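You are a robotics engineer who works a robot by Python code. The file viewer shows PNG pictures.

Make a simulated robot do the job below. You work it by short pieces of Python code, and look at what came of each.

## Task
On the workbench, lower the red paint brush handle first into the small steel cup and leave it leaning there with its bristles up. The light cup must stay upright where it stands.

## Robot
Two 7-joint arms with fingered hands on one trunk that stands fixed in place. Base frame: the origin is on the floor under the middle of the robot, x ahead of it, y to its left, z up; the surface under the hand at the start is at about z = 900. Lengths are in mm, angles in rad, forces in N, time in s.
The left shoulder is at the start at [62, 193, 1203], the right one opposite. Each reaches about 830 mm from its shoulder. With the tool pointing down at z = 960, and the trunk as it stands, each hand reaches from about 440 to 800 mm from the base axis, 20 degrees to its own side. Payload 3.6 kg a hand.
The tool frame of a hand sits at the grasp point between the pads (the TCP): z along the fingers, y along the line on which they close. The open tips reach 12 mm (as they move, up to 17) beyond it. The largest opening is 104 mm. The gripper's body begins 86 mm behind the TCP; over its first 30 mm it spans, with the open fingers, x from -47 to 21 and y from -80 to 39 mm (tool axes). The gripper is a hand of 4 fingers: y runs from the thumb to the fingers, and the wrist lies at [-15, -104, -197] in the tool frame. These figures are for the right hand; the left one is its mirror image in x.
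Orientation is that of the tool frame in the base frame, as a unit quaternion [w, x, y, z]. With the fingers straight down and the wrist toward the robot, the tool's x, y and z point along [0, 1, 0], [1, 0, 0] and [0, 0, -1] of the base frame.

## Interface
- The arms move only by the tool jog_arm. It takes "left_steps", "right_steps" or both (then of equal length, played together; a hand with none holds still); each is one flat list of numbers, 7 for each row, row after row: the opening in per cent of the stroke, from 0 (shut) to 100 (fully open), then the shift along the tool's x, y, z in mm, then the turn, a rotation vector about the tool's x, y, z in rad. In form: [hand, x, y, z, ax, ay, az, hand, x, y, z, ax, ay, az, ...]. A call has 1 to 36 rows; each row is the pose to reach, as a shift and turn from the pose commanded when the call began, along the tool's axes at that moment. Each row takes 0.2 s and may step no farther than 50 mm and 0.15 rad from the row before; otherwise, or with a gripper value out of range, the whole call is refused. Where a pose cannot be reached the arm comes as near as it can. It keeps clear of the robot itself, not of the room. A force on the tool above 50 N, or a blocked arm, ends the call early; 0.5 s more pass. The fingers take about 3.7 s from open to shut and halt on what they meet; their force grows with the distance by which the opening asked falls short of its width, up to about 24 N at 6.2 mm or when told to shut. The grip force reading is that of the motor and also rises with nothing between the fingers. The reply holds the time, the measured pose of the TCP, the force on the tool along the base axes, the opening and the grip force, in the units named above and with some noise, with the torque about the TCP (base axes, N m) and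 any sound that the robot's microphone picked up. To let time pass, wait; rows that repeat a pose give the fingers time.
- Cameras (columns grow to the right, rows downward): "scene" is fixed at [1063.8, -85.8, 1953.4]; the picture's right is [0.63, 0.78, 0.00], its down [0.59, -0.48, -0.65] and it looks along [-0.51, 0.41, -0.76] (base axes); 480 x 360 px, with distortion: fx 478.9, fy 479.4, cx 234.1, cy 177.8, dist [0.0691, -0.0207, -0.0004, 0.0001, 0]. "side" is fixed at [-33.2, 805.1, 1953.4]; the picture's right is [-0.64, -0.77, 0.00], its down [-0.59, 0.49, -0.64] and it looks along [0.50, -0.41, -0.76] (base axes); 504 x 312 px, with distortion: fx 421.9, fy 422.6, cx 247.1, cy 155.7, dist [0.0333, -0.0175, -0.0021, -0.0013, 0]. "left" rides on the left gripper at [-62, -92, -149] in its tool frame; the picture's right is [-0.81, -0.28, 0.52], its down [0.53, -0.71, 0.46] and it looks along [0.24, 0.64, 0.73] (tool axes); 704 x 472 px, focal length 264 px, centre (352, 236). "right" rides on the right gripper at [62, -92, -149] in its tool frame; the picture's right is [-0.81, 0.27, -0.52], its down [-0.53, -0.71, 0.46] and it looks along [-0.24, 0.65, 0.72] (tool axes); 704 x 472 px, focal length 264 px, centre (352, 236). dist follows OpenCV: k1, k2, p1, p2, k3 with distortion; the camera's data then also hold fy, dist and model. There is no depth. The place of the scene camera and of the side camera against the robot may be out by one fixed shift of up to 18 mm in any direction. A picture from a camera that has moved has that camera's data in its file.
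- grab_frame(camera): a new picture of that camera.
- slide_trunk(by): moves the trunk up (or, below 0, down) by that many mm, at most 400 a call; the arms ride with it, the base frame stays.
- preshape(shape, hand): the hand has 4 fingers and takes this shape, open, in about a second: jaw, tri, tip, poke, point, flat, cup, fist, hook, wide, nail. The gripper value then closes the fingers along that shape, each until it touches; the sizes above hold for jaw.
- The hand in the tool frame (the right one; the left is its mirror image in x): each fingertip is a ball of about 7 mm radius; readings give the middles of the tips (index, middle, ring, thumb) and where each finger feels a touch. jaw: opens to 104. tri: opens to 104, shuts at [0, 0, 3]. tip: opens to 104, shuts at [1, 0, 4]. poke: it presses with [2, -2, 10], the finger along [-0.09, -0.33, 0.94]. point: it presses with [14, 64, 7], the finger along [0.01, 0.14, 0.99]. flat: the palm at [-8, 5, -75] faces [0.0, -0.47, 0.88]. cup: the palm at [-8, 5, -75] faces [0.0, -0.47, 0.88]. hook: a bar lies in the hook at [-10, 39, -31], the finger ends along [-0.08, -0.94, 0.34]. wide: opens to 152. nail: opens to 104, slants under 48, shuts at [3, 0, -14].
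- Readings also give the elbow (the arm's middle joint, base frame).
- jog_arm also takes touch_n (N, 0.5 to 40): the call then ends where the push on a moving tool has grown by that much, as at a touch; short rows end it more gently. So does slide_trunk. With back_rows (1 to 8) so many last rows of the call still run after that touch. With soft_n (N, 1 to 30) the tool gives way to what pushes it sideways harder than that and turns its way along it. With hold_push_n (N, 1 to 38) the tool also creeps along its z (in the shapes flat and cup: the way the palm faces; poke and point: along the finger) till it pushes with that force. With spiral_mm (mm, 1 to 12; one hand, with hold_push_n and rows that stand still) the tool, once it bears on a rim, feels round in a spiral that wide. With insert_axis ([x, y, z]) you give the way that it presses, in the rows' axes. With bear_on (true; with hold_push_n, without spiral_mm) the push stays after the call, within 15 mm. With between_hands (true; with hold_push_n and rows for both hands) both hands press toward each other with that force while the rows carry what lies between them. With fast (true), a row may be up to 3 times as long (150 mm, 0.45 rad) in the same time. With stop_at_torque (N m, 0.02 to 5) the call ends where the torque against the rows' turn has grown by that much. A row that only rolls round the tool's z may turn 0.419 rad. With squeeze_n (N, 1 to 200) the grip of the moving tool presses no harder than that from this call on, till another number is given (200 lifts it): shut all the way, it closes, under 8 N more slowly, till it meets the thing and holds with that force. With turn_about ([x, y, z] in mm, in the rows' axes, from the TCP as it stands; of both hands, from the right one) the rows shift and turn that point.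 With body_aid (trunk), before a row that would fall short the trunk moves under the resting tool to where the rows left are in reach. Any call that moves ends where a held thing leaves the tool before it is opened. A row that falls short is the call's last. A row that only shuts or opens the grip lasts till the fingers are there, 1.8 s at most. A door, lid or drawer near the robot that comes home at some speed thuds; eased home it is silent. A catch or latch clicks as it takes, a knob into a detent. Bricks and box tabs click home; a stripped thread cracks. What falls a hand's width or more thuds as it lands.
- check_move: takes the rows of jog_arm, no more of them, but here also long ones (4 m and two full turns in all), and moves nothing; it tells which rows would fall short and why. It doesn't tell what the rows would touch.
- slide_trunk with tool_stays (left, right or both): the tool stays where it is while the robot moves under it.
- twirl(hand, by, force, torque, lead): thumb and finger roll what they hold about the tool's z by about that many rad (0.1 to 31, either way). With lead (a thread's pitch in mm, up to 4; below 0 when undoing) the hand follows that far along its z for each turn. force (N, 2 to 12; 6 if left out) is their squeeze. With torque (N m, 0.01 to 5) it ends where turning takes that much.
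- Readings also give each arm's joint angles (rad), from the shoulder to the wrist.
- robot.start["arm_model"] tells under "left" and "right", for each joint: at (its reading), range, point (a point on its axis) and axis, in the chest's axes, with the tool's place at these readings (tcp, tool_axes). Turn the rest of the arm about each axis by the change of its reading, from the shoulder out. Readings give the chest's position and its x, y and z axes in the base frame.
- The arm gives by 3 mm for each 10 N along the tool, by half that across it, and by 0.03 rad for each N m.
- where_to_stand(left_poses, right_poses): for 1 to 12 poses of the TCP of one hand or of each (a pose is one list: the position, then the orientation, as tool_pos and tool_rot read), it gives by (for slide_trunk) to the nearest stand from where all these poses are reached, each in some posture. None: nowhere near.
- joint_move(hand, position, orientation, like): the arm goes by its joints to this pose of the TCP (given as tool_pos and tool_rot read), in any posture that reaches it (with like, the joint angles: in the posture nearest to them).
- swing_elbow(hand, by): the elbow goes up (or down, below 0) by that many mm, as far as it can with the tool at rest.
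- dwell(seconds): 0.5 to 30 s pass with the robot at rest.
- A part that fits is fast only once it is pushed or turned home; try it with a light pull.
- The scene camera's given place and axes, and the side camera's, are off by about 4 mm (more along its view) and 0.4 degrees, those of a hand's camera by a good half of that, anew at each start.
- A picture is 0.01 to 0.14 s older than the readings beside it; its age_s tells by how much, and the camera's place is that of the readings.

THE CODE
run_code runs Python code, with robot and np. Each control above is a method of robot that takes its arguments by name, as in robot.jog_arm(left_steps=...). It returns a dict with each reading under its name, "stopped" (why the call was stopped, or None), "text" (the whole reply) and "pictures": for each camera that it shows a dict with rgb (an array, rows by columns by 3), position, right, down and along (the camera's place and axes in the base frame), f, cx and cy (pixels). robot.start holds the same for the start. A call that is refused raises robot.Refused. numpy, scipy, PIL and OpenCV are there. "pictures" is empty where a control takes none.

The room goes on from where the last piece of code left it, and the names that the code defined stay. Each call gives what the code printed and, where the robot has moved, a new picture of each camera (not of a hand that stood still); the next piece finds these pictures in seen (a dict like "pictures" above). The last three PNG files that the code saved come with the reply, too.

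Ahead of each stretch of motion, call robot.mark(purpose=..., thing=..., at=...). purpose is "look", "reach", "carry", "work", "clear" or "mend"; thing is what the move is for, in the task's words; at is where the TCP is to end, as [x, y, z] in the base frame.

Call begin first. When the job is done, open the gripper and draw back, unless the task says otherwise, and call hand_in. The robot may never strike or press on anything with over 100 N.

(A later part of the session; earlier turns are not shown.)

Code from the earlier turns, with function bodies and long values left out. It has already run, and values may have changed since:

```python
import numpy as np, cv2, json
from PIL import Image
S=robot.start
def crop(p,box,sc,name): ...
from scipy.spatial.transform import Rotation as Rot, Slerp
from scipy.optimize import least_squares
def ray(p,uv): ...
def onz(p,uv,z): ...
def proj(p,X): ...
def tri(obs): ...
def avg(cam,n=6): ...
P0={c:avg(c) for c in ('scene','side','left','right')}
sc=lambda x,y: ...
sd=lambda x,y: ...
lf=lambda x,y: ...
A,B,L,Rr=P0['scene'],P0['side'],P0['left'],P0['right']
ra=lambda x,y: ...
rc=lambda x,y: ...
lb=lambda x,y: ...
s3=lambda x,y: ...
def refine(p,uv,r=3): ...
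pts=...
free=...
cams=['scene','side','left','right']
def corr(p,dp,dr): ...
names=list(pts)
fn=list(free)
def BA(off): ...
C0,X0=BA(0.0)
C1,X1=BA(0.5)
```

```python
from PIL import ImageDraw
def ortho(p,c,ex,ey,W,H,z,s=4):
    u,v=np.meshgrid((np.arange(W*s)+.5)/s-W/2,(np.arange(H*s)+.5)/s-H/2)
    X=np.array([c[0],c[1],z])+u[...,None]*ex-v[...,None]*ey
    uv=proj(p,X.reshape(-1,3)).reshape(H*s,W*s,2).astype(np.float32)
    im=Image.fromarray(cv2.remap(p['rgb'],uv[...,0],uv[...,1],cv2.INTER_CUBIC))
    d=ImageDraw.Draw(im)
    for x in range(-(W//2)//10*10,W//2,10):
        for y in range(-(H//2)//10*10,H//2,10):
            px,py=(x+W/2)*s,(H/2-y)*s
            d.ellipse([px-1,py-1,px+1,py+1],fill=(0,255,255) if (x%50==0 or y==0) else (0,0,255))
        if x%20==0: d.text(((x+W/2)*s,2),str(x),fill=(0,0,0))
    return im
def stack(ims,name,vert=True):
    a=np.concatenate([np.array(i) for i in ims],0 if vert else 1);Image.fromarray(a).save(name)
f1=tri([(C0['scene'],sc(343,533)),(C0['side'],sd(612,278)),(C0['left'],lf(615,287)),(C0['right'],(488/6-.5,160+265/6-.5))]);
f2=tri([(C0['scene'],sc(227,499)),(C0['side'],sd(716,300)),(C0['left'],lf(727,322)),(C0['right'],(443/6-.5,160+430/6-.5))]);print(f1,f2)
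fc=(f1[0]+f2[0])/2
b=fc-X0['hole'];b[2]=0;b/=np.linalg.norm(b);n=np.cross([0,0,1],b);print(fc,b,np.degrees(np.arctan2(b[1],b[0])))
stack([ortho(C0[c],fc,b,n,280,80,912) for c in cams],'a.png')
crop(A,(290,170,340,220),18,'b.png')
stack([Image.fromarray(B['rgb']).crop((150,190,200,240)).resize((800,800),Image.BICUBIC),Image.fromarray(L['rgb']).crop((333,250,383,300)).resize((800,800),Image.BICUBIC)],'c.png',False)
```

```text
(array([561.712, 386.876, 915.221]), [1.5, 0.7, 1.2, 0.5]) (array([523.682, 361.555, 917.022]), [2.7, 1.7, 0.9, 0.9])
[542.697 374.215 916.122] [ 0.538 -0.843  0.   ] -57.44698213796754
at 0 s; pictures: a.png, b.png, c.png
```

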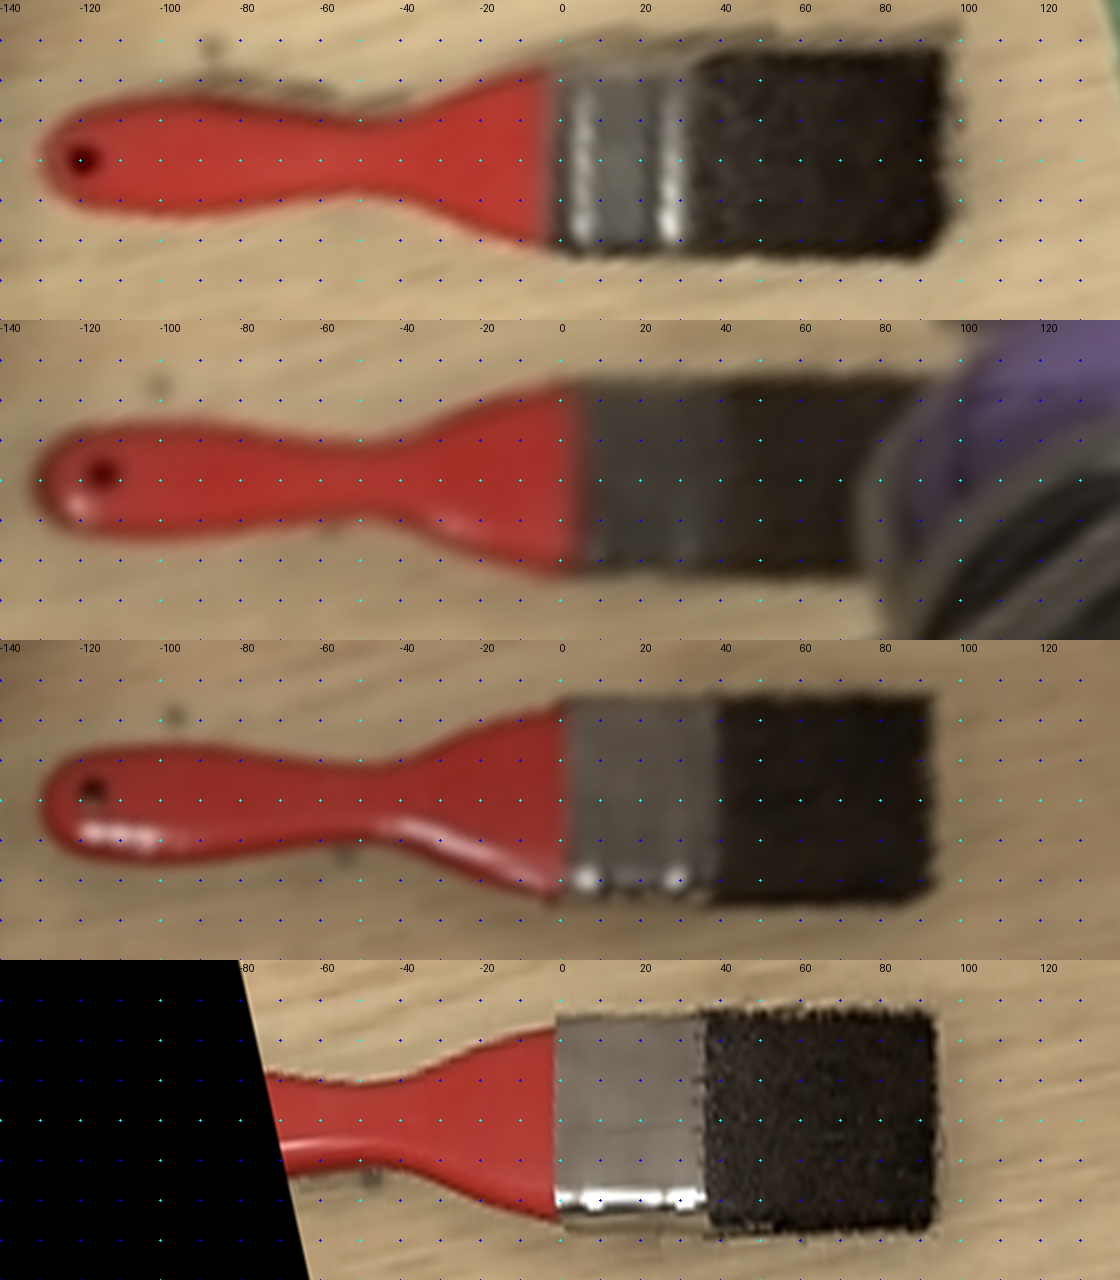

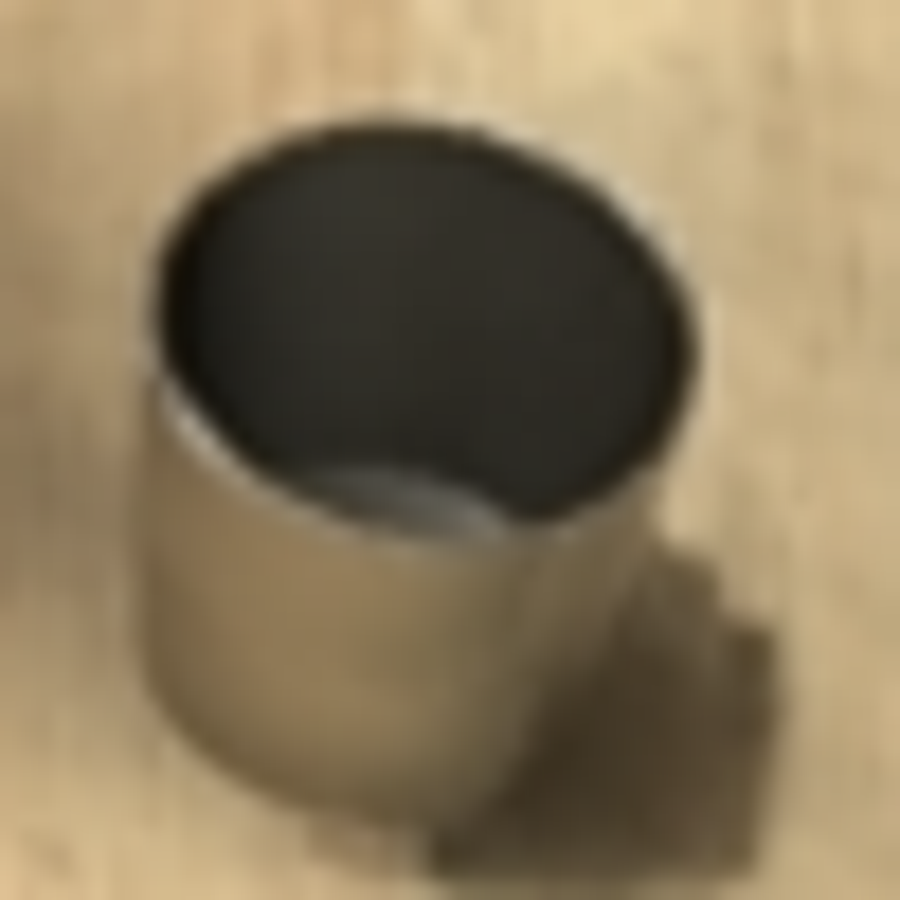

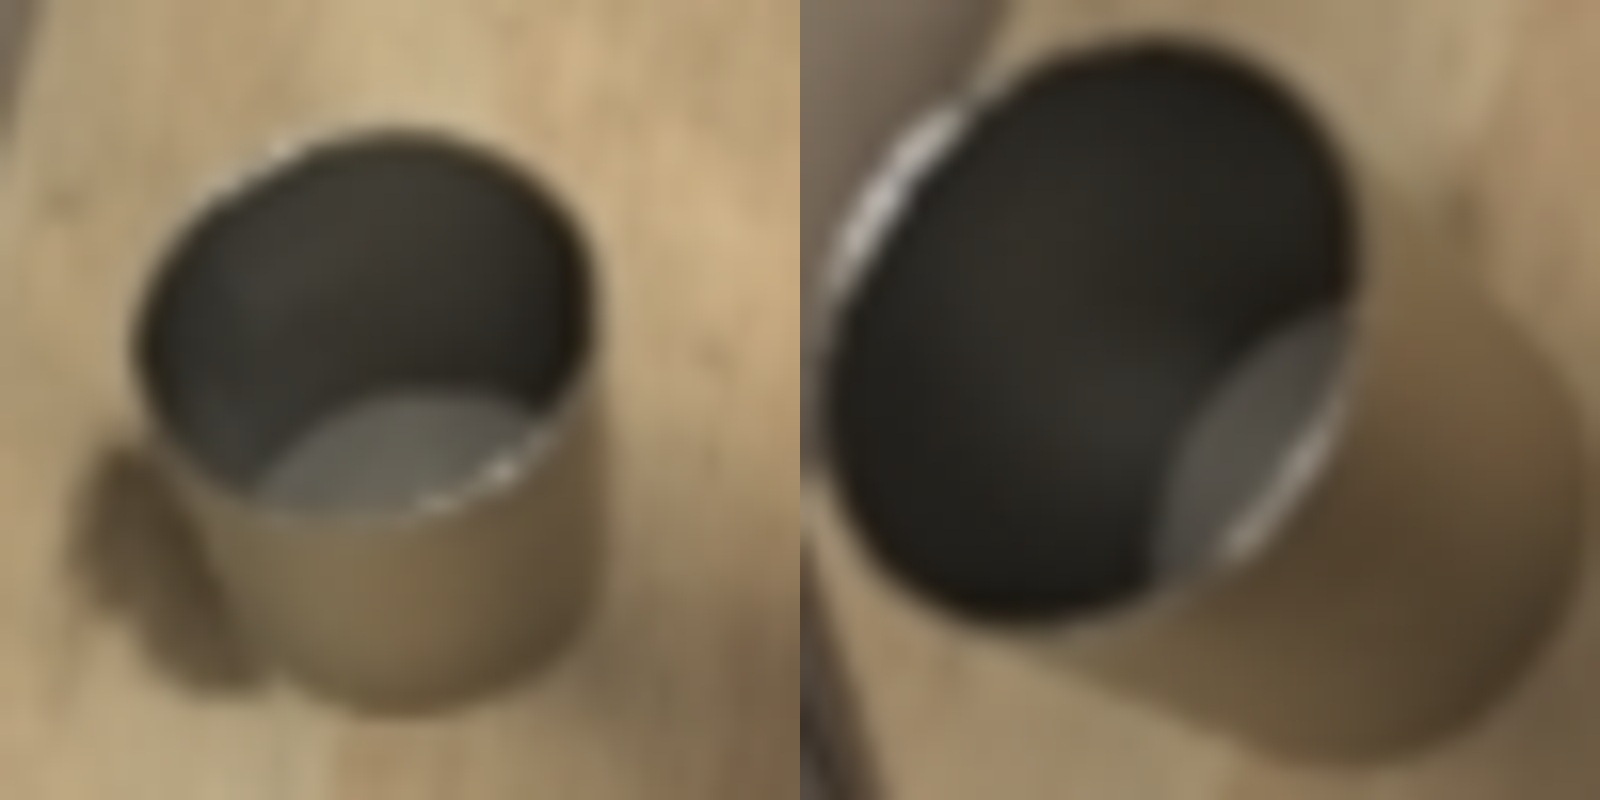

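```python
cs=lambda x,y:(290+x/18-.5,170+y/18-.5)
cb=lambda x,y:(150+x/16-.5,190+y/16-.5)
cl=lambda x,y:(333+(x-800)/16-.5,250+y/16-.5)
rim={'scene':[cs(*p) for p in [(153,300),(205,183),(300,125),(390,113),(500,135),(600,185),(675,270),(700,350),(660,455),(560,522),(430,537),(300,505),(200,415)]],
'side':[cb(*p) for p in [(130,345),(175,245),(300,158),(400,128),(500,155),(575,220),(598,300),(560,410),(450,495),(330,517),(220,490),(150,420)]],
'left':[cl(*p) for p in [(822,420),(850,290),(950,140),(1050,58),(1160,33),(1270,72),(1340,160),(1360,270),(1320,420),(1240,535),(1130,605),(1020,632),(900,585),(840,510)]]}
base={'scene':[cs(*p) for p in [(135,630),(165,720),(250,790),(380,830)]],
'side':[cb(*p) for p in [(290,685),(400,717),(500,695),(575,635),(605,560)]],
'left':[cl(*p) for p in [(1250,750),(1350,772),(1450,740),(1540,650),(1590,520),(1570,390)]]}
floor={'scene':[cs(*p) for p in [(310,470),(380,465),(450,482),(505,520)]],
'side':[cb(*p) for p in [(255,490),(320,420),(420,388),(530,408)]],
'left':[cl(*p) for p in [(1152,560),(1175,450),(1240,360),(1330,305)]]}
def rr(x,d,z,r): return [np.linalg.norm(onz(C0[c],u,z)[:2]-x[:2])-r for c in d for u in d[c]]
s=least_squares(lambda x:rr(x,rim,x[2],x[3]),[566,567,975,38]);print('rim',s.x,np.std(s.fun));cup=s.x.copy()
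s=least_squares(lambda x:rr(x,base,902,x[2]),[566,567,38]);print('base',s.x,np.std(s.fun))
s=least_squares(lambda x:rr(cup,floor,x[0],x[1]),[905,36]);print('floor',s.x,np.std(s.fun))
print('bottle base',onz(C0['scene'],s3(908,360),901),'top',tri([(C0['scene'],s3(928,205)),(C0['side'],s3(436,943))]))
print('stamp',onz(C0['scene'],s3(729,462),901),tri([(C0['scene'],s3(731,413)),(C0['side'],s3(718,838))]))
print('tape',onz(C0['scene'],s3(690,365),901))
print('radio',onz(C0['scene'],s3(925,1005),901))
print('wall edge',[onz(C0['scene'],s3(*u),901) for u in [(1013,30),(1032,500),(1060,1070)]])
print('front edge',[onz(C0['scene'],s3(*u),901) for u in [(525,25),(380,440),(255,790)]])
print('scale',[onz(C0['scene'],s3(*u),919) for u in [(400,580),(640,600),(615,765),(355,740)]])
print('crate',[onz(C0['scene'],s3(*u),975) for u in [(260,810),(760,858)]])
```

```text
rim [565.497 567.128 976.669  38.629] 0.8168975831216069
base [566.842 567.315  34.262] 0.5330152775882575
floor [900.014  35.303] 0.8311139570862727
bottle base [307.415 786.515 901.   ] top (array([ 313.138,  773.94 , 1108.493]), [0.6, 0.6])
stamp [304.257 545.468 901.   ] (array([301.971, 548.078, 965.956]), [0.3, 0.3])
tape [170.251 601.274 901.   ]
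radio [821.032 312.45  901.   ]
wall edge [array([ -70.34 , 1336.204,  901.   ]), array([525.321, 743.399, 901.   ]), array([914.243, 355.33 , 901.   ])]
front edge [array([-485.018,  834.189,  901.   ]), array([ 64.115, 289.798, 901.   ]), array([348.947,   8.133, 901.   ])]
scale [array([245.777, 208.161, 919.   ]), array([399.194, 364.904, 919.   ]), array([523.221, 246.63 , 919.   ]), array([369.64 ,  92.281, 919.   ])]
crate [array([416.794,  -3.257, 975.   ]), array([682.684, 266.188, 975.   ])]
at 0 s; pictures: none, as the robot has not moved
```

```python
Z=np.array([0,0,1.])
def q2R(q): return Rot.from_quat([q[1],q[2],q[3],q[0]])
def R2q(R): x,y,z,w=R.as_quat();return [float(w),float(x),float(y),float(z)]
def toolR(az,th):
    bb=np.array([np.cos(az),np.sin(az),0]);nn=np.cross(Z,bb)
    return Rot.from_matrix(np.stack([-bb*np.sin(th)-Z*np.cos(th),nn,bb*np.cos(th)-Z*np.sin(th)],1))
cmd=[np.array(S['left_tool_pos']),q2R(S['left_tool_rot']),100.]
def rows(path,c=None):
    c=c or cmd;out=[]
    for p,R,g in path:
        out+=[float(g),*map(float,c[1].inv().apply(p-c[0])),*map(float,(c[1].inv()*R).as_rotvec())]
    return out
az0=np.radians(-57.0)
b=np.array([np.cos(az0),np.sin(az0),0]);n=np.cross(Z,b)
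Rg=toolR(az0,np.pi/2);G=fc+20*b;G[2]=919
print(G,Rg.as_matrix())
cc=np.array([566,567.2,0])
def fin(az,th,x=-27,z=910):
    bb=np.array([np.cos(az),np.sin(az),0]);R=toolR(az,th)
    return cc+x*bb+z*Z-R.apply([143,0,10]),R
r=robot.grab_frame(camera='left');print(r['text'])
for azd in(-70,-57,-45,-30):
    az=np.radians(azd)
    path=[(G+50*Z,Rg,70),(G,Rg,70),(G+100*Z,Rg,45),(*fin(az,np.radians(30),-5,1000),45),(*fin(az,np.radians(30),-20,925),45),(*fin(az,np.radians(39)),45)]
    print(azd,[p[0].round() for p in path[3:]]);print(robot.check_move(left_steps=rows(path))['text'])
    print(robot.where_to_stand(left_poses=[[*map(float,p),*R2q(R)] for p,R,g in path])['text'])
```

```text
[553.59  357.442 919.   ] [[-0.545  0.839  0.   ]
 [ 0.839  0.545 -0.   ]
 [-0.     0.    -1.   ]]
taken
-70 [array([ 586.,  513., 1129.]), array([ 581.,  527., 1054.]), array([ 585.,  515., 1027.])]
left hand would fall short: row 5, 6 (row 5: joint 1, 5 at its end (1 is at the shoulder); short by 24.0 mm and 0.0 rad; another posture of the arm reaches the last pose; with body_aid the robot looks for a place from which the rows are in reach)
left fingertips at the last pose, as now bent (base frame): [[641.0, 529.0, 1030.0], [638.0, 539.0, 1016.0], [634.0, 552.0, 1005.0], [529.0, 493.0, 1026.0]]
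by: None
-57 [array([ 598.,  519., 1129.]), array([ 589.,  531., 1054.]), array([ 596.,  521., 1027.])]
every row is in reach
left fingertips at the last pose, as now bent (base frame): [[647.0, 547.0, 1030.0], [643.0, 556.0, 1016.0], [636.0, 568.0, 1005.0], [547.0, 487.0, 1026.0]]
by: -100.0
-45 [array([ 607.,  526., 1129.]), array([ 596.,  537., 1054.]), array([ 605.,  528., 1027.])]
every row is in reach
left fingertips at the last pose, as now bent (base frame): [[650.0, 564.0, 1030.0], [643.0, 572.0, 1016.0], [634.0, 583.0, 1005.0], [564.0, 485.0, 1026.0]]
by: -100.0
-30 [array([ 616.,  538., 1129.]), array([ 603.,  546., 1054.]), array([ 614.,  540., 1027.])]
every row is in reach
left fingertips at the last pose, as now bent (base frame): [[647.0, 586.0, 1030.0], [639.0, 592.0, 1016.0], [628.0, 600.0, 1005.0], [585.0, 487.0, 1026.0]]
by: -100.0
at 0 s; pictures: scene, side
```

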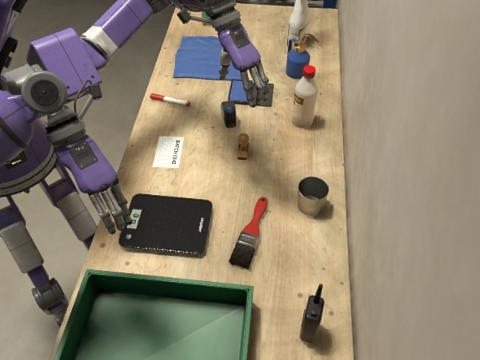

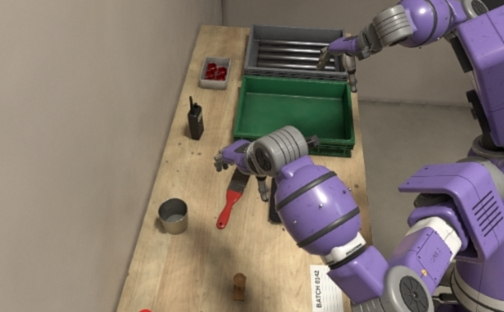

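```python
AM=S['arm_model']['left']
chP=np.array(S['chest position']);chA=np.array(S['chest axes']).T
def fk(q):
    R=Rot.identity();t=np.zeros(3);pts_=[]
    for i in range(7):
        p=np.array(AM['point'][i]);a=np.array(AM['axis'][i]);pts_.append(chP+chA@(R.apply(p)+t))
        Ri=Rot.from_rotvec(a*(q[i]-AM['at'][i]));t=t+R.apply(p-Ri.apply(p));R=R*Ri
    return chP+chA@(R.apply(AM['tcp'])+t),Rot.from_matrix(chA@R.as_matrix()@np.array(AM['tool_axes']).T),np.array(pts_)
lo,hi=np.array(AM['range']).T
def ik(p,R,q0):
    def f(q):
        a,B_,_=fk(q);return np.r_[(a-p),(B_*R.inv()).as_rotvec()*300,(q-q0)*2]
    s=least_squares(f,np.clip(q0,lo+1e-3,hi-1e-3),bounds=(lo,hi));return s.x,np.linalg.norm(s.fun[:6])
def seg(a,bq,N,ease=False):
    sl=Slerp([0,1],Rot.concatenate([a[1],bq[1]]));out=[]
    for i in range(1,N+1):
        t=i/N
        if ease: t=(1-np.cos(np.pi*t))/2
        out.append((a[0]+(bq[0]-a[0])*t,sl(min(t,1)),a[2]+(bq[2]-a[2])*t))
    return out
print(fk(AM['at']))
q=np.array(AM['at']);cur=tuple(cmd)
for w in [(G+50*Z,Rg,70),(G,Rg,70),(G+100*Z,Rg,45)]:
    for p in seg(cur,w,6): q,e=ik(p[0],p[1],q)
    cur=w;J=fk(q)[2];print(q,round(e,1),J[3].round(),J[5].round())
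q1=q;c1=cur
for azd in(-70,-57,-45,-30):
    az=np.radians(azd);q=q1;cur=c1;print(azd)
    for w in [(*fin(az,np.radians(30),-5,1000),45),(*fin(az,np.radians(30),-20,925),45),(*fin(az,np.radians(39)),45)]:
        for p in seg(cur,w,6): q,e=ik(p[0],p[1],q)
        cur=w;J=fk(q)[2];print(q,round(e,1),J[3].round(),J[5].round(),np.linalg.norm(J[5]-J[1]).round())
```

```text
(array([ 372.777,  467.2  , 1226.627]), Rotation.from_matrix(array([[-0.002,  1.   ,  0.001],
                            [ 1.   ,  0.002, -0.001],
                            [-0.001,  0.001, -1.   ]])), array([[  62.41 ,  124.9  , 1202.416],
       [  62.41 ,  192.9  , 1202.416],
       [  37.259,  279.   , 1229.105],
       [   4.424,  483.5  , 1304.447],
       [  87.668,  501.3  , 1350.144],
       [ 268.121,  482.1  , 1423.732],
       [ 301.226,  482.2  , 1379.845]]))
[-0.399  2.302  0.391  1.819  1.132 -0.829  1.688] 0.0 [ 241.  418. 1327.] [ 458.  313. 1166.]
[-0.546  2.314  0.409  1.786  0.994 -0.787  1.818] 0.0 [ 260.  415. 1302.] [ 458.  313. 1116.]
[-0.273  2.292  0.398  1.826  1.269 -0.888  1.551] 0.0 [ 223.  420. 1347.] [ 458.  313. 1216.]
-70
[-0.887  1.907  1.18   0.742  2.862 -1.048 -0.14 ] 0.1 [ 190.  479. 1223.] [ 427.  645. 1214.] 580.0
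[-1.152  1.884  1.372  0.744  2.862 -1.001 -0.236] 16.1 [ 186.  481. 1194.] [ 418.  649. 1156.] 580.0
[-1.144  1.908  1.291  0.78   2.839 -0.913 -0.302] 0.0 [ 192.  478. 1193.] [ 431.  633. 1140.] 577.0
-57
[-0.615  1.788  0.917  1.071  2.725 -0.671  0.095] 0.0 [ 149.  493. 1231.] [ 413.  611. 1214.] 546.0
[-1.144  1.772  1.339  1.006  2.862 -0.656 -0.132] 0.0 [ 153.  493. 1195.] [ 405.  624. 1139.] 554.0
[-1.068  1.793  1.246  1.072  2.633 -0.568 -0.   ] 0.0 [ 159.  491. 1199.] [ 420.  601. 1140.] 546.0
-45
[-0.424  1.733  0.757  1.274  2.309 -0.416  0.57 ] 0.1 [ 130.  498. 1232.] [ 407.  578. 1214.] 517.0
[-0.771  1.709  0.921  1.243  2.739 -0.316  0.114] 0.0 [ 130.  499. 1209.] [ 396.  589. 1139.] 522.0
[-0.625  1.798  0.69   1.253  2.488 -0.267  0.354] 0.0 [ 151.  493. 1226.] [ 416.  569. 1140.] 520.0
-30
[-0.167  1.76   0.463  1.446  1.283 -0.318  1.74 ] 0.0 [ 125.  497. 1246.] [ 409.  537. 1214.] 489.0
[-0.449  1.702  0.583  1.444  0.888 -0.173  2.092] 0.0 [ 122.  500. 1219.] [ 396.  544. 1139.] 489.0
[-0.475  1.828  0.513  1.403  0.965 -0.238  2.052] 0.0 [ 152.  491. 1239.] [ 421.  530. 1140.] 496.0
at 0 s; pictures: none, as the robot has not moved
```

```python
def go(path,**kw):
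    global cmd,last
    r=robot.jog_arm(left_steps=rows(path),**kw);last=r
    if r['stopped'] is None: cmd=[np.array(path[-1][0]),path[-1][1],path[-1][2]]
    else: cmd=[np.array(r['left_tool_pos']),q2R(r['left_tool_rot']),path[-1][2]]
    print('\n'.join(l for l in r['text'].split('\n') if not l.startswith('right')));print('stopped',r['stopped'])
    print('err',np.array(r['left_tool_pos'])-path[-1][0],(q2R(r['left_tool_rot'])*path[-1][1].inv()).as_rotvec())
    return r
pre=G+42*Z
path=seg(tuple(cmd),(pre,Rg,68),15,True)
print(robot.check_move(left_steps=rows(path))['text'])
robot.mark(purpose='reach',thing='red paint brush',at=[float(v) for v in G])
r=robot.preshape(shape='tri',hand='left');print(r['left_fingertips'],r['left_tool_pos'])
r=go(path)
```

```text
every row is in reach
left fingertips at the last pose, as now bent (base frame): [[605.0, 383.0, 958.0], [596.0, 398.0, 957.0], [588.0, 413.0, 961.0], [503.0, 325.0, 959.0]]
[[-8.7, 57.7, 3.5], [8.8, 59.3, 4.1], [24.5, -7.4, -52.5], [-0.6, -58.6, 1.8]] [373.2, 467.5, 1226.5]
time: 4.4
left_tool_pos: [552.7, 356.2, 960.3]
left_tool_rot: [-0.001, 0.478, 0.879, 0.001]
left_contact_force: [0.4, -0.3, -0.2]
left_moment: [0.01, 0.0, 0.02]
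left_opening: 68.7
left_grip_force: 0.0
left_shape: tri
left_fingertips: [[-8.4, 42.7, 3.7], [8.4, 42.1, 4.1], [24.8, -7.1, -54.7], [0.5, -42.9, 2.8]]
left_joint angles: [-0.436, 2.279, 0.429, 1.82, 1.098, -0.852, 1.691]
left_elbow: [240.8, 419.9, 1317.4]
left joints allow a turn about the tool's z of: [0.524, -1.745]
trunk travel left (down, up): [-434.0, 102.0]
chest position: [45.1, -0.2, 1211.0]
chest axes: [[0.9051, 0.0, -0.4252], [0.0, 1.0, -0.0001], [0.4252, 0.0, 0.9051]]
stopped None
err [-0.89  -1.242 -0.7  ] [ 0.003  0.001 -0.001]
at 4 s; pictures: scene, left, side
```

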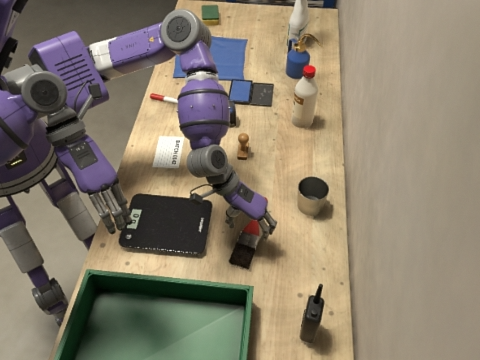

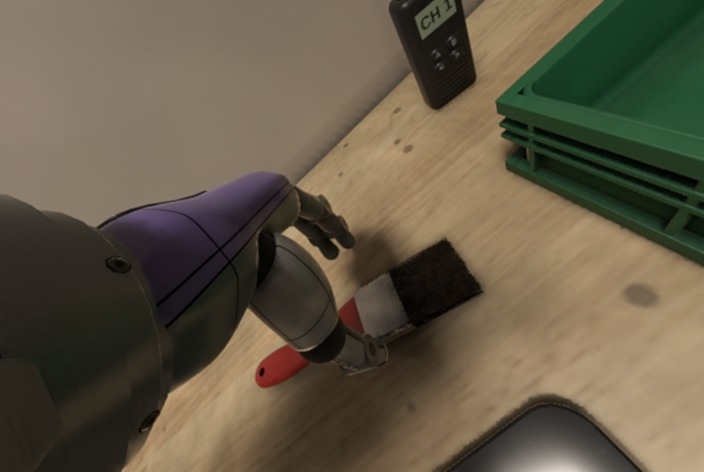

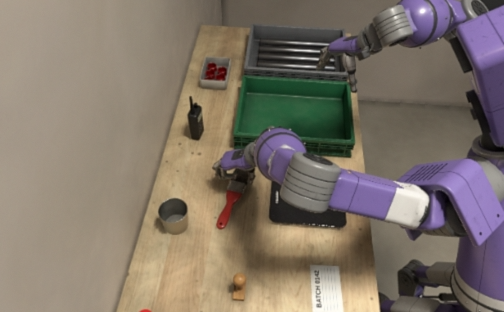

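```python
L1=avg('left');A1=avg('scene');B1=avg('side');r1=last
def overlay(p,Xs,box,sc_,name=None,col=(0,255,0),rad=2):
    im=Image.fromarray(p['rgb']).crop(box);im=im.resize((im.width*sc_,im.height*sc_),Image.BICUBIC)
    im=Image.fromarray((255*(np.array(im)/255.)**0.7).astype(np.uint8));d=ImageDraw.Draw(im)
    if len(Xs):
      for u,v in proj(p,np.array(Xs)):
        x,y=(u+.5-box[0])*sc_,(v+.5-box[1])*sc_;d.ellipse([x-rad,y-rad,x+rad,y+rad],fill=col)
    if name: im.save(name)
    return im
overlay(L1,list(X0.values()),(240,80,704,440),3,'a.png')
stack([ortho(L1,fc,b,n,280,80,z) for z in (916,908.5,901)],'b.png')
overlay(L1,[],(245,225,495,400),6,'c.png')
```

```text
at 4 s; pictures: a.png, b.png, c.png
```

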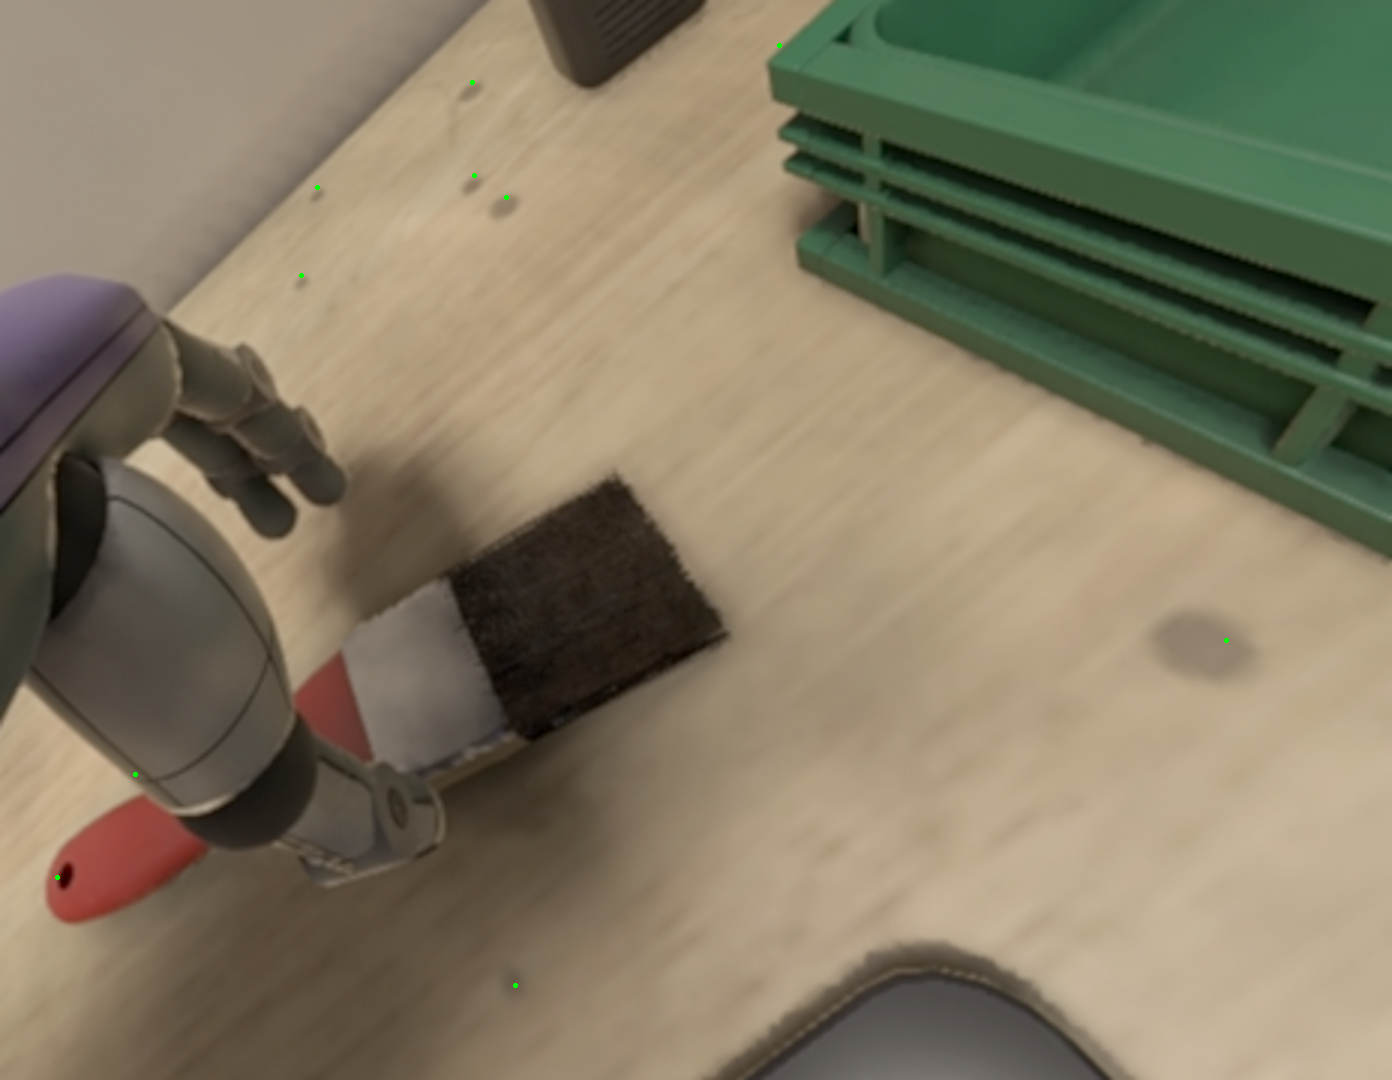

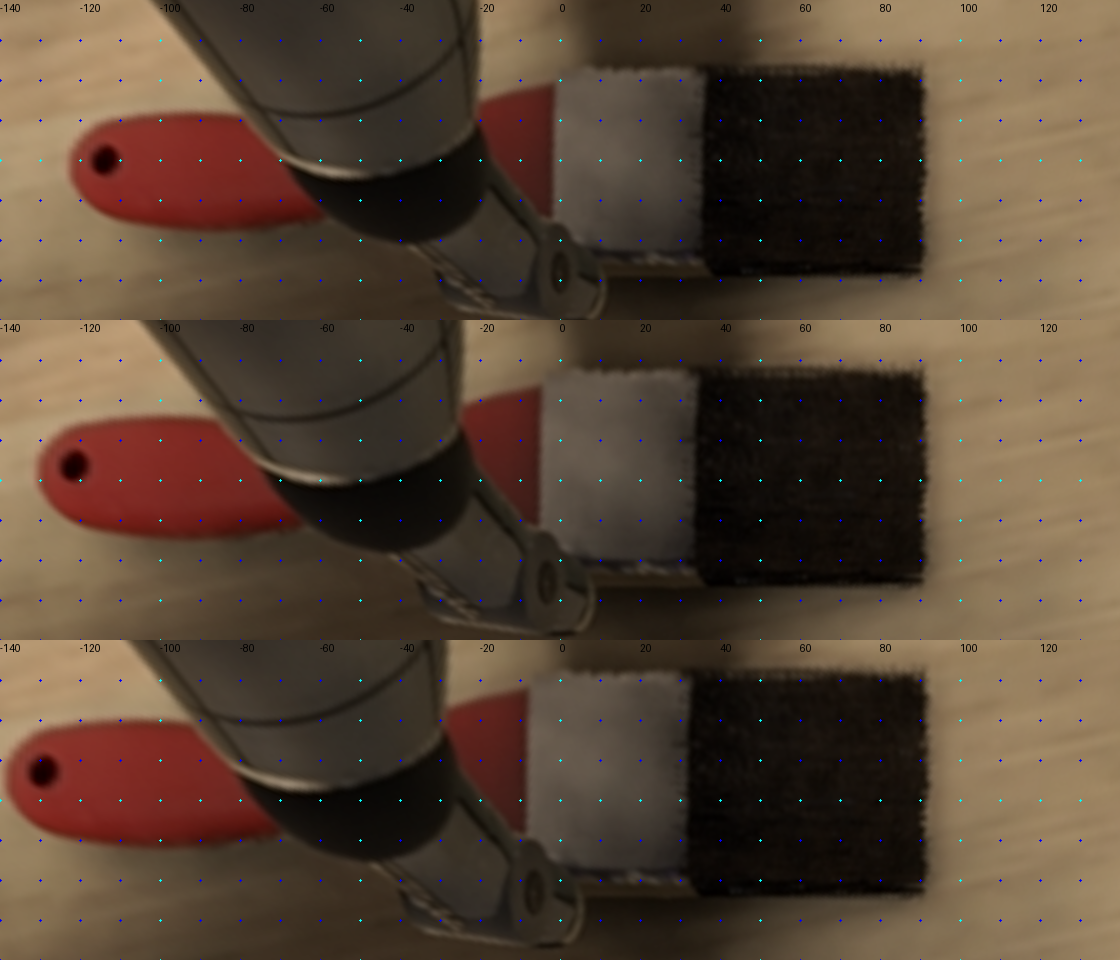

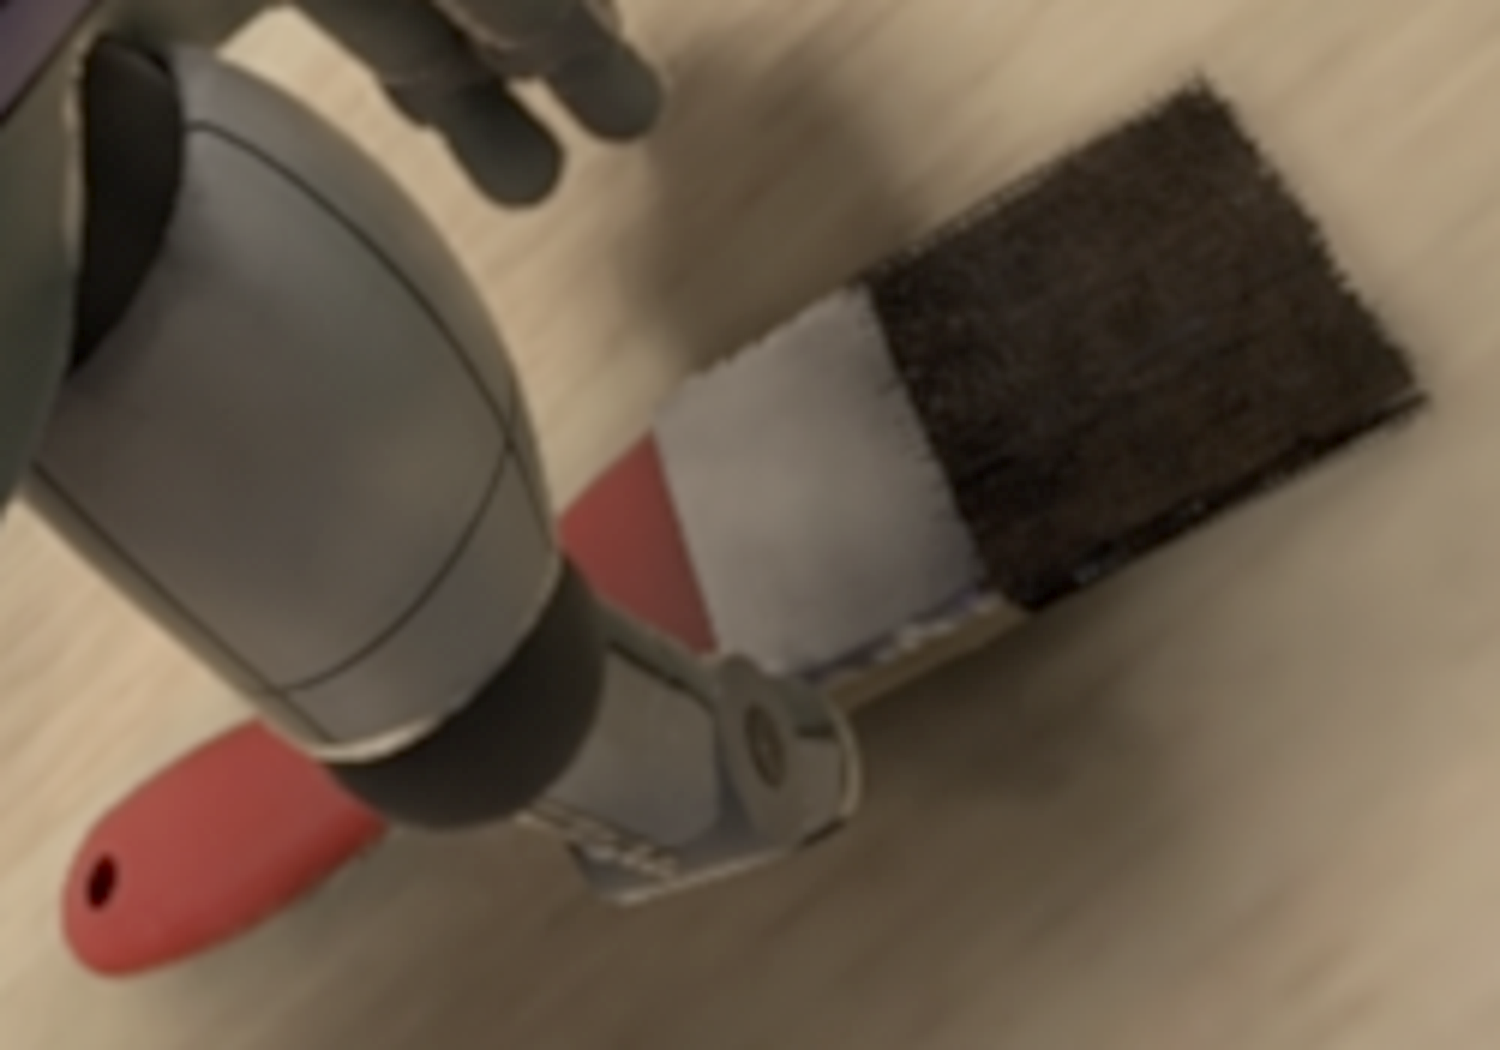

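```python
l1=lambda x,y:(240+x/3-.5,80+y/3-.5)
l6=lambda x,y:(245+x/6-.5,225+y/6-.5)
V={'scene':P0['scene'],'side':P0['side'],'left':P0['left'],'right':P0['right'],'L1':L1}
for k,u in dict(k1=(300,283),k2=(317,194),k3=(471,91),k4=(471,185),k5=(504,206),k6=(1202,645),k9=(512,985)).items(): pts[k]['L1']=l1(*u)
free['hole']['L1']=l6(101,881);free['crate']['L1']=l1(768,65)
free['f1']=dict(scene=sc(343,533),side=sd(612,278),left=lf(615,287),right=(486/6-.5,160+270/6-.5),L1=l6(653,428))
def corr2(p,dp,dr,dp2=np.zeros(3),dr2=np.zeros(3),df=0):
    M=np.stack([p['right'],p['down'],p['along']],1);q=corr(p,M@dp+dp2,M@dr+dr2)
    q['f']=p['f']*(1+df)
    if 'fy' in p:q['fy']=p['fy']*(1+df)
    return q
def BA2(sf=0.003,extra=None):
    names=list(pts);fn=list(free);vs=list(V);hv=vs[2:]
    o1=32;o2=o1+6*len(hv);o3=o2+2*len(names)
    x0=[0]*27+[900]+[0]*4+[0]*6*len(hv)
    for k in names: c=list(pts[k])[0];x0+=list(onz(V[c],pts[k][c],900)[:2])
    for k in fn: x0+=list(tri([(V[c],u) for c,u in free[k].items()])[0])
    def unpack(x):
        C={}
        for v in vs:
            i=cams.index(v) if v in cams else 2
            e=np.r_[x[:3],0,0,0] if i<2 else x[o1+6*hv.index(v):][:6]
            C[v]=corr2(V[v],x[3+6*i:6+6*i],x[6+6*i:9+6*i],e[:3],e[3:],x[28+i])
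        X={k:np.array([*x[o2+2*i:o2+2+2*i],x[27]]) for i,k in enumerate(names)}
        X.update({k:x[o3+3*i:o3+3*i+3] for i,k in enumerate(fn)})
        return C,X
    def res(x):
        C,X=unpack(x);r=list(x[:3]/9)+list(x[28:32]/sf)
        for i in range(4):
            s=1 if i<2 else .55
            r+=list(x[3+6*i:6+6*i]/(np.array([2.5,2.5,4])*s))+list(x[6+6*i:9+6*i]/(0.0045*s))
        for j in range(len(hv)): r+=list(x[o1+6*j:][:6]/np.array([.7]*3+[.002]*3))
        for k,o in {**pts,**free}.items():
            for c,u in o.items(): r+=list((proj(C[c],X[k])[0]-np.array(u))/(0.3 if k in pts else 0.6))
        if extra:
            for c,Xk,u,sg in extra: r+=list((proj(C[c],Xk)[0]-np.array(u))/sg)
        return np.array(r)
    s=least_squares(res,np.array(x0,float),x_scale='jac')
    cov=np.linalg.inv(s.jac.T@s.jac)
    print('cost',s.cost,'z',s.x[27],np.sqrt(cov[27,27]),'shift',s.x[:3],'df',s.x[28:32]);print(s.x[3:27].reshape(4,6));print(s.x[o1:o2].reshape(-1,6))
    return (*unpack(s.x),s.x)
def tips(r): return np.array(r['left_tool_pos'])+q2R(r['left_tool_rot']).apply(r['left_fingertips'])
for sf in (0.02,0.0005,0.005):
    C,X,xb=BA2(sf);print(X['hole'],X['f1'])
def cor(p,c):
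    i=cams.index(c);return corr2(p,xb[3+6*i:6+6*i],xb[6+6*i:9+6*i],xb[:3] if i<2 else np.zeros(3),df=xb[28+i])
stack([ortho(C['L1'],fc,b,n,280,80,z) for z in (X['f1'][2],X['k1'][2])],'b.png')
T=np.array(r1['left_tool_pos'])
overlay(C['L1'],[*tips(r1),T+Rg.apply([148,0,5]),T+Rg.apply([100,0,5])],(200,205,450,400),5,'c.png')
stack([overlay(cor(A1,'scene'),tips(r1),(215,190,295,270),10),overlay(cor(B1,'side'),tips(r1),(195,140,275,220),10)],'a.png',False)
```

```text
cost 14.624406598974748 z 899.6963185614821 1.9516228810646594 shift [-7.746  0.981 -8.23 ] df [ 0.003 -0.005 -0.     0.012]
[[-0.33   0.293  0.272 -0.004 -0.003 -0.004]
 [-0.007  0.745 -0.389 -0.002  0.001 -0.001]
 [ 0.676 -0.994 -2.56  -0.     0.002  0.002]
 [-0.872  0.123  0.436  0.    -0.001  0.   ]]
[[-0.274 -0.025 -0.033 -0.     0.001 -0.001]
 [-0.057  0.155 -0.163  0.     0.     0.   ]
 [ 0.377 -0.137  0.246 -0.    -0.    -0.   ]]
[480.58  472.663 913.22 ] [560.46  386.422 912.901]
cost 18.14578614099331 z 901.0424868632733 1.816347689460762 shift [-11.398   2.348  -7.122] df [ 0. -0. -0.  0.]
[[-0.431  0.984  2.275 -0.005 -0.002 -0.005]
 [-0.01   0.249 -3.1   -0.001  0.001 -0.002]
 [ 0.517 -0.776 -4.039  0.     0.002  0.001]
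 [-0.906 -0.318  2.606 -0.001  0.001 -0.   ]]
[[-0.351 -0.147  0.093 -0.     0.001 -0.002]
 [ 0.164  0.17  -0.275 -0.     0.    -0.   ]
 [ 0.256 -0.037  0.225  0.    -0.     0.   ]]
[479.654 472.204 914.299] [559.614 385.877 914.072]
cost 16.29728630141531 z 900.3475648496532 1.8793170198046054 shift [-9.397  1.565 -7.646] df [ 0.002 -0.003 -0.     0.006]
[[-0.374  0.596  1.133 -0.004 -0.002 -0.005]
 [-0.004  0.531 -1.593 -0.002  0.001 -0.001]
 [ 0.597 -0.885 -3.28   0.     0.002  0.001]
 [-0.888 -0.09   1.493 -0.    -0.    -0.   ]]
[[-0.312 -0.084  0.029 -0.     0.001 -0.001]
 [ 0.051  0.162 -0.218  0.     0.     0.   ]
 [ 0.319 -0.088  0.235 -0.    -0.     0.   ]]
[480.122 472.443 913.745] [560.043 386.158 913.47 ]
at 4 s; pictures: b.png, c.png, a.png
```

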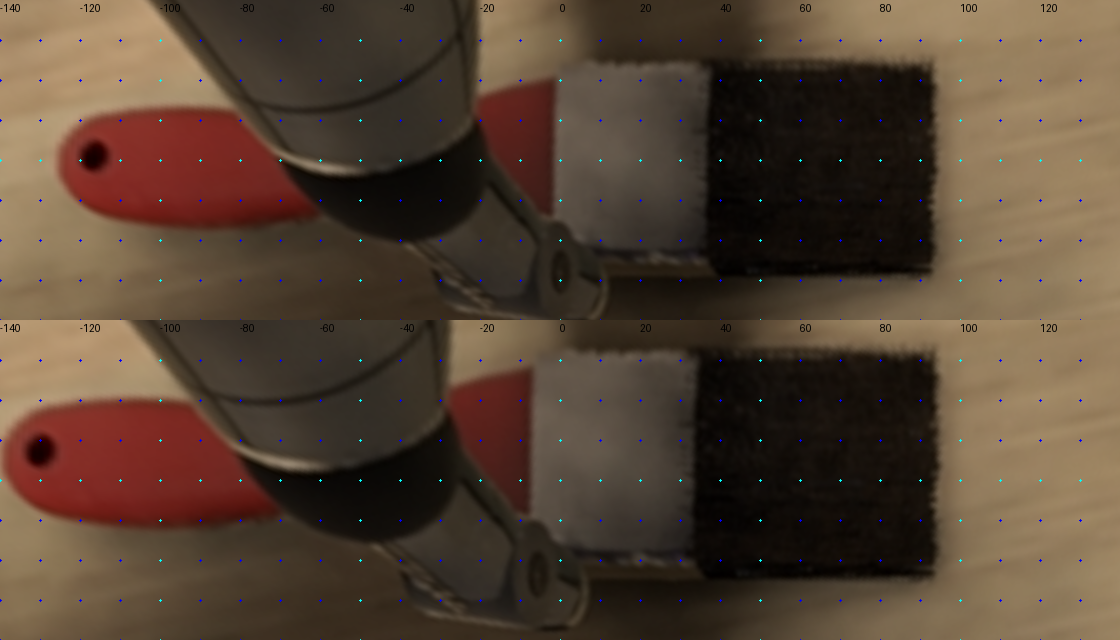

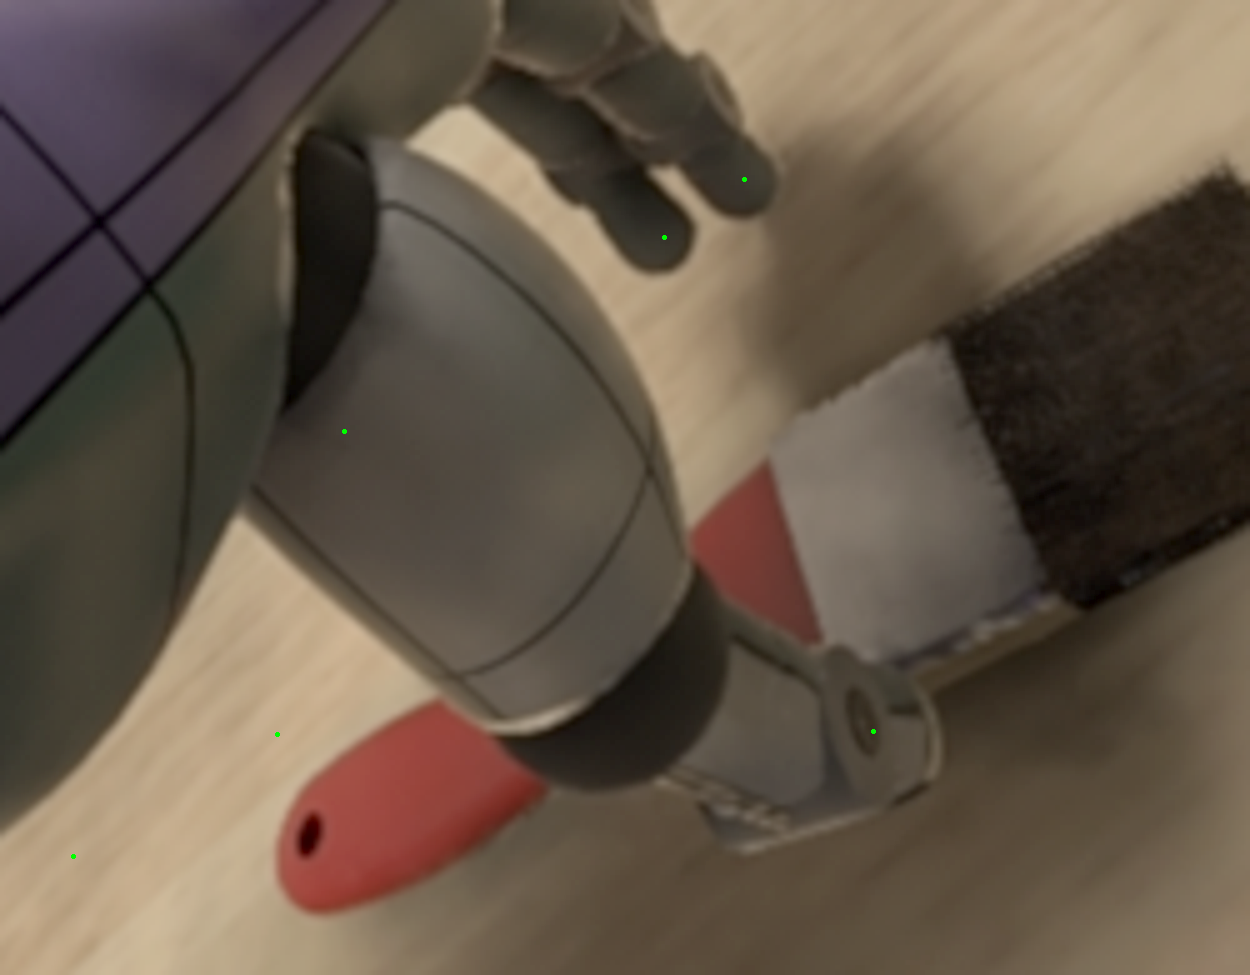

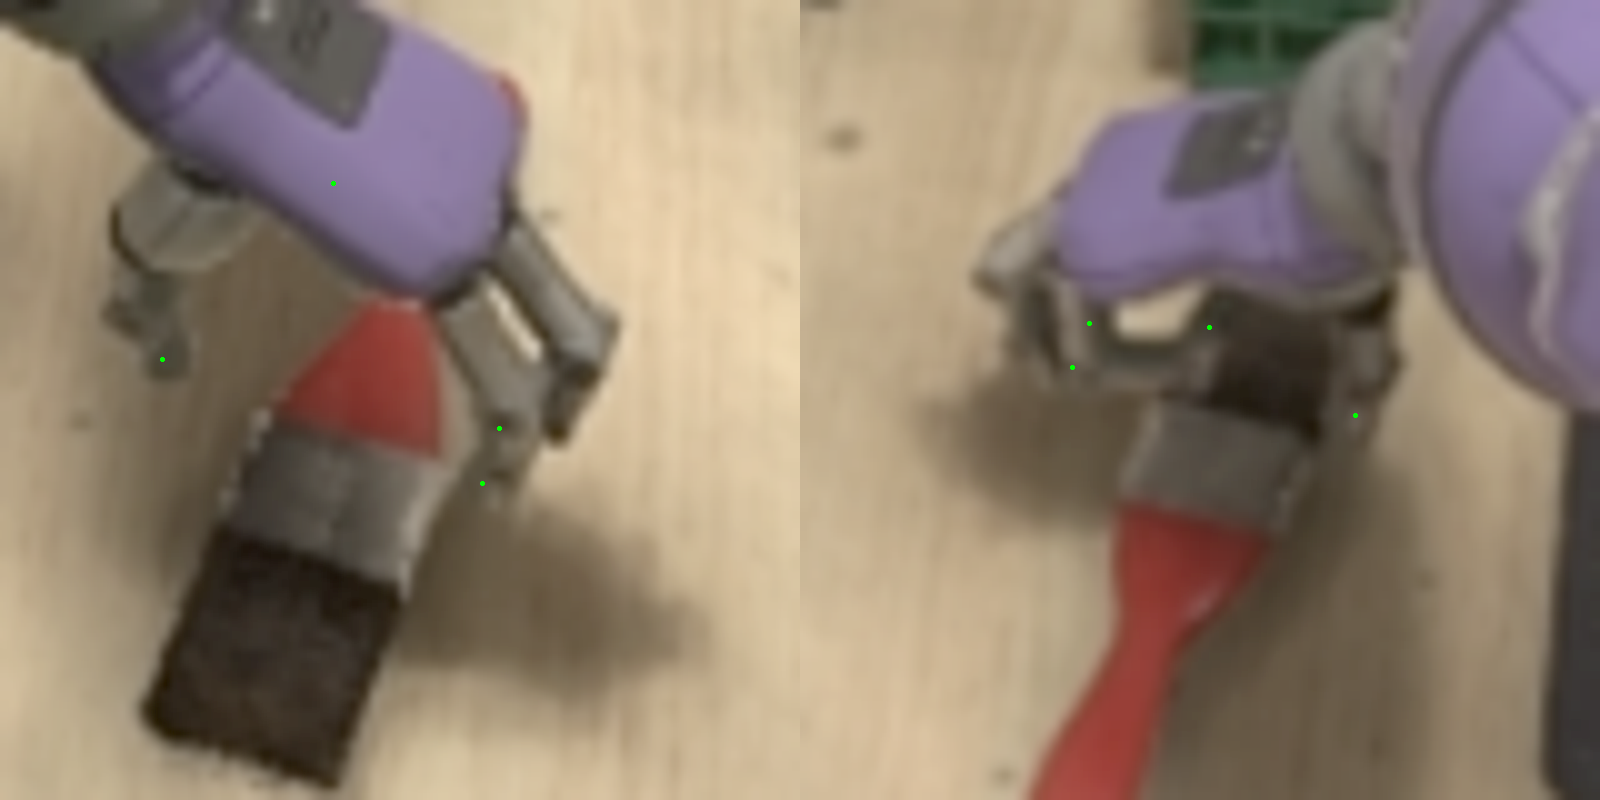

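```python
G=fc+18*b+np.array([.7,.9,0]);G[2]=912.0
path=seg(tuple(cmd),(G,Rg,60),10,True)
robot.mark(purpose='reach',thing='red paint brush',at=[float(v) for v in G])
r=go(path,touch_n=2.5)
```

```text
time: 7.1
left_tool_pos: [552.8, 359.4, 912.4]
left_tool_rot: [-0.001, 0.478, 0.879, 0.001]
left_contact_force: [0.5, 0.4, 0.0]
left_moment: [-0.01, 0.01, -0.01]
left_opening: 62.2
left_grip_force: 0.0
left_shape: tri
left_fingertips: [[-9.1, 37.8, 3.7], [8.7, 39.1, 4.0], [24.8, -7.1, -54.7], [0.3, -40.3, 2.8]]
left_joint angles: [-0.576, 2.288, 0.443, 1.782, 0.97, -0.805, 1.805]
left_elbow: [258.8, 419.6, 1293.5]
left joints allow a turn about the tool's z of: [2.269, -1.571]
trunk travel left (down, up): [-434.0, 102.0]
chest position: [45.2, -0.3, 1211.0]
chest axes: [[0.905, 0.0, -0.4253], [0.0, 1.0, 0.0], [0.4253, 0.0, 0.905]]
stopped None
err [-0.401 -0.619  0.4  ] [ 0.003  0.001 -0.001]
at 7 s; pictures: scene, left, side
```

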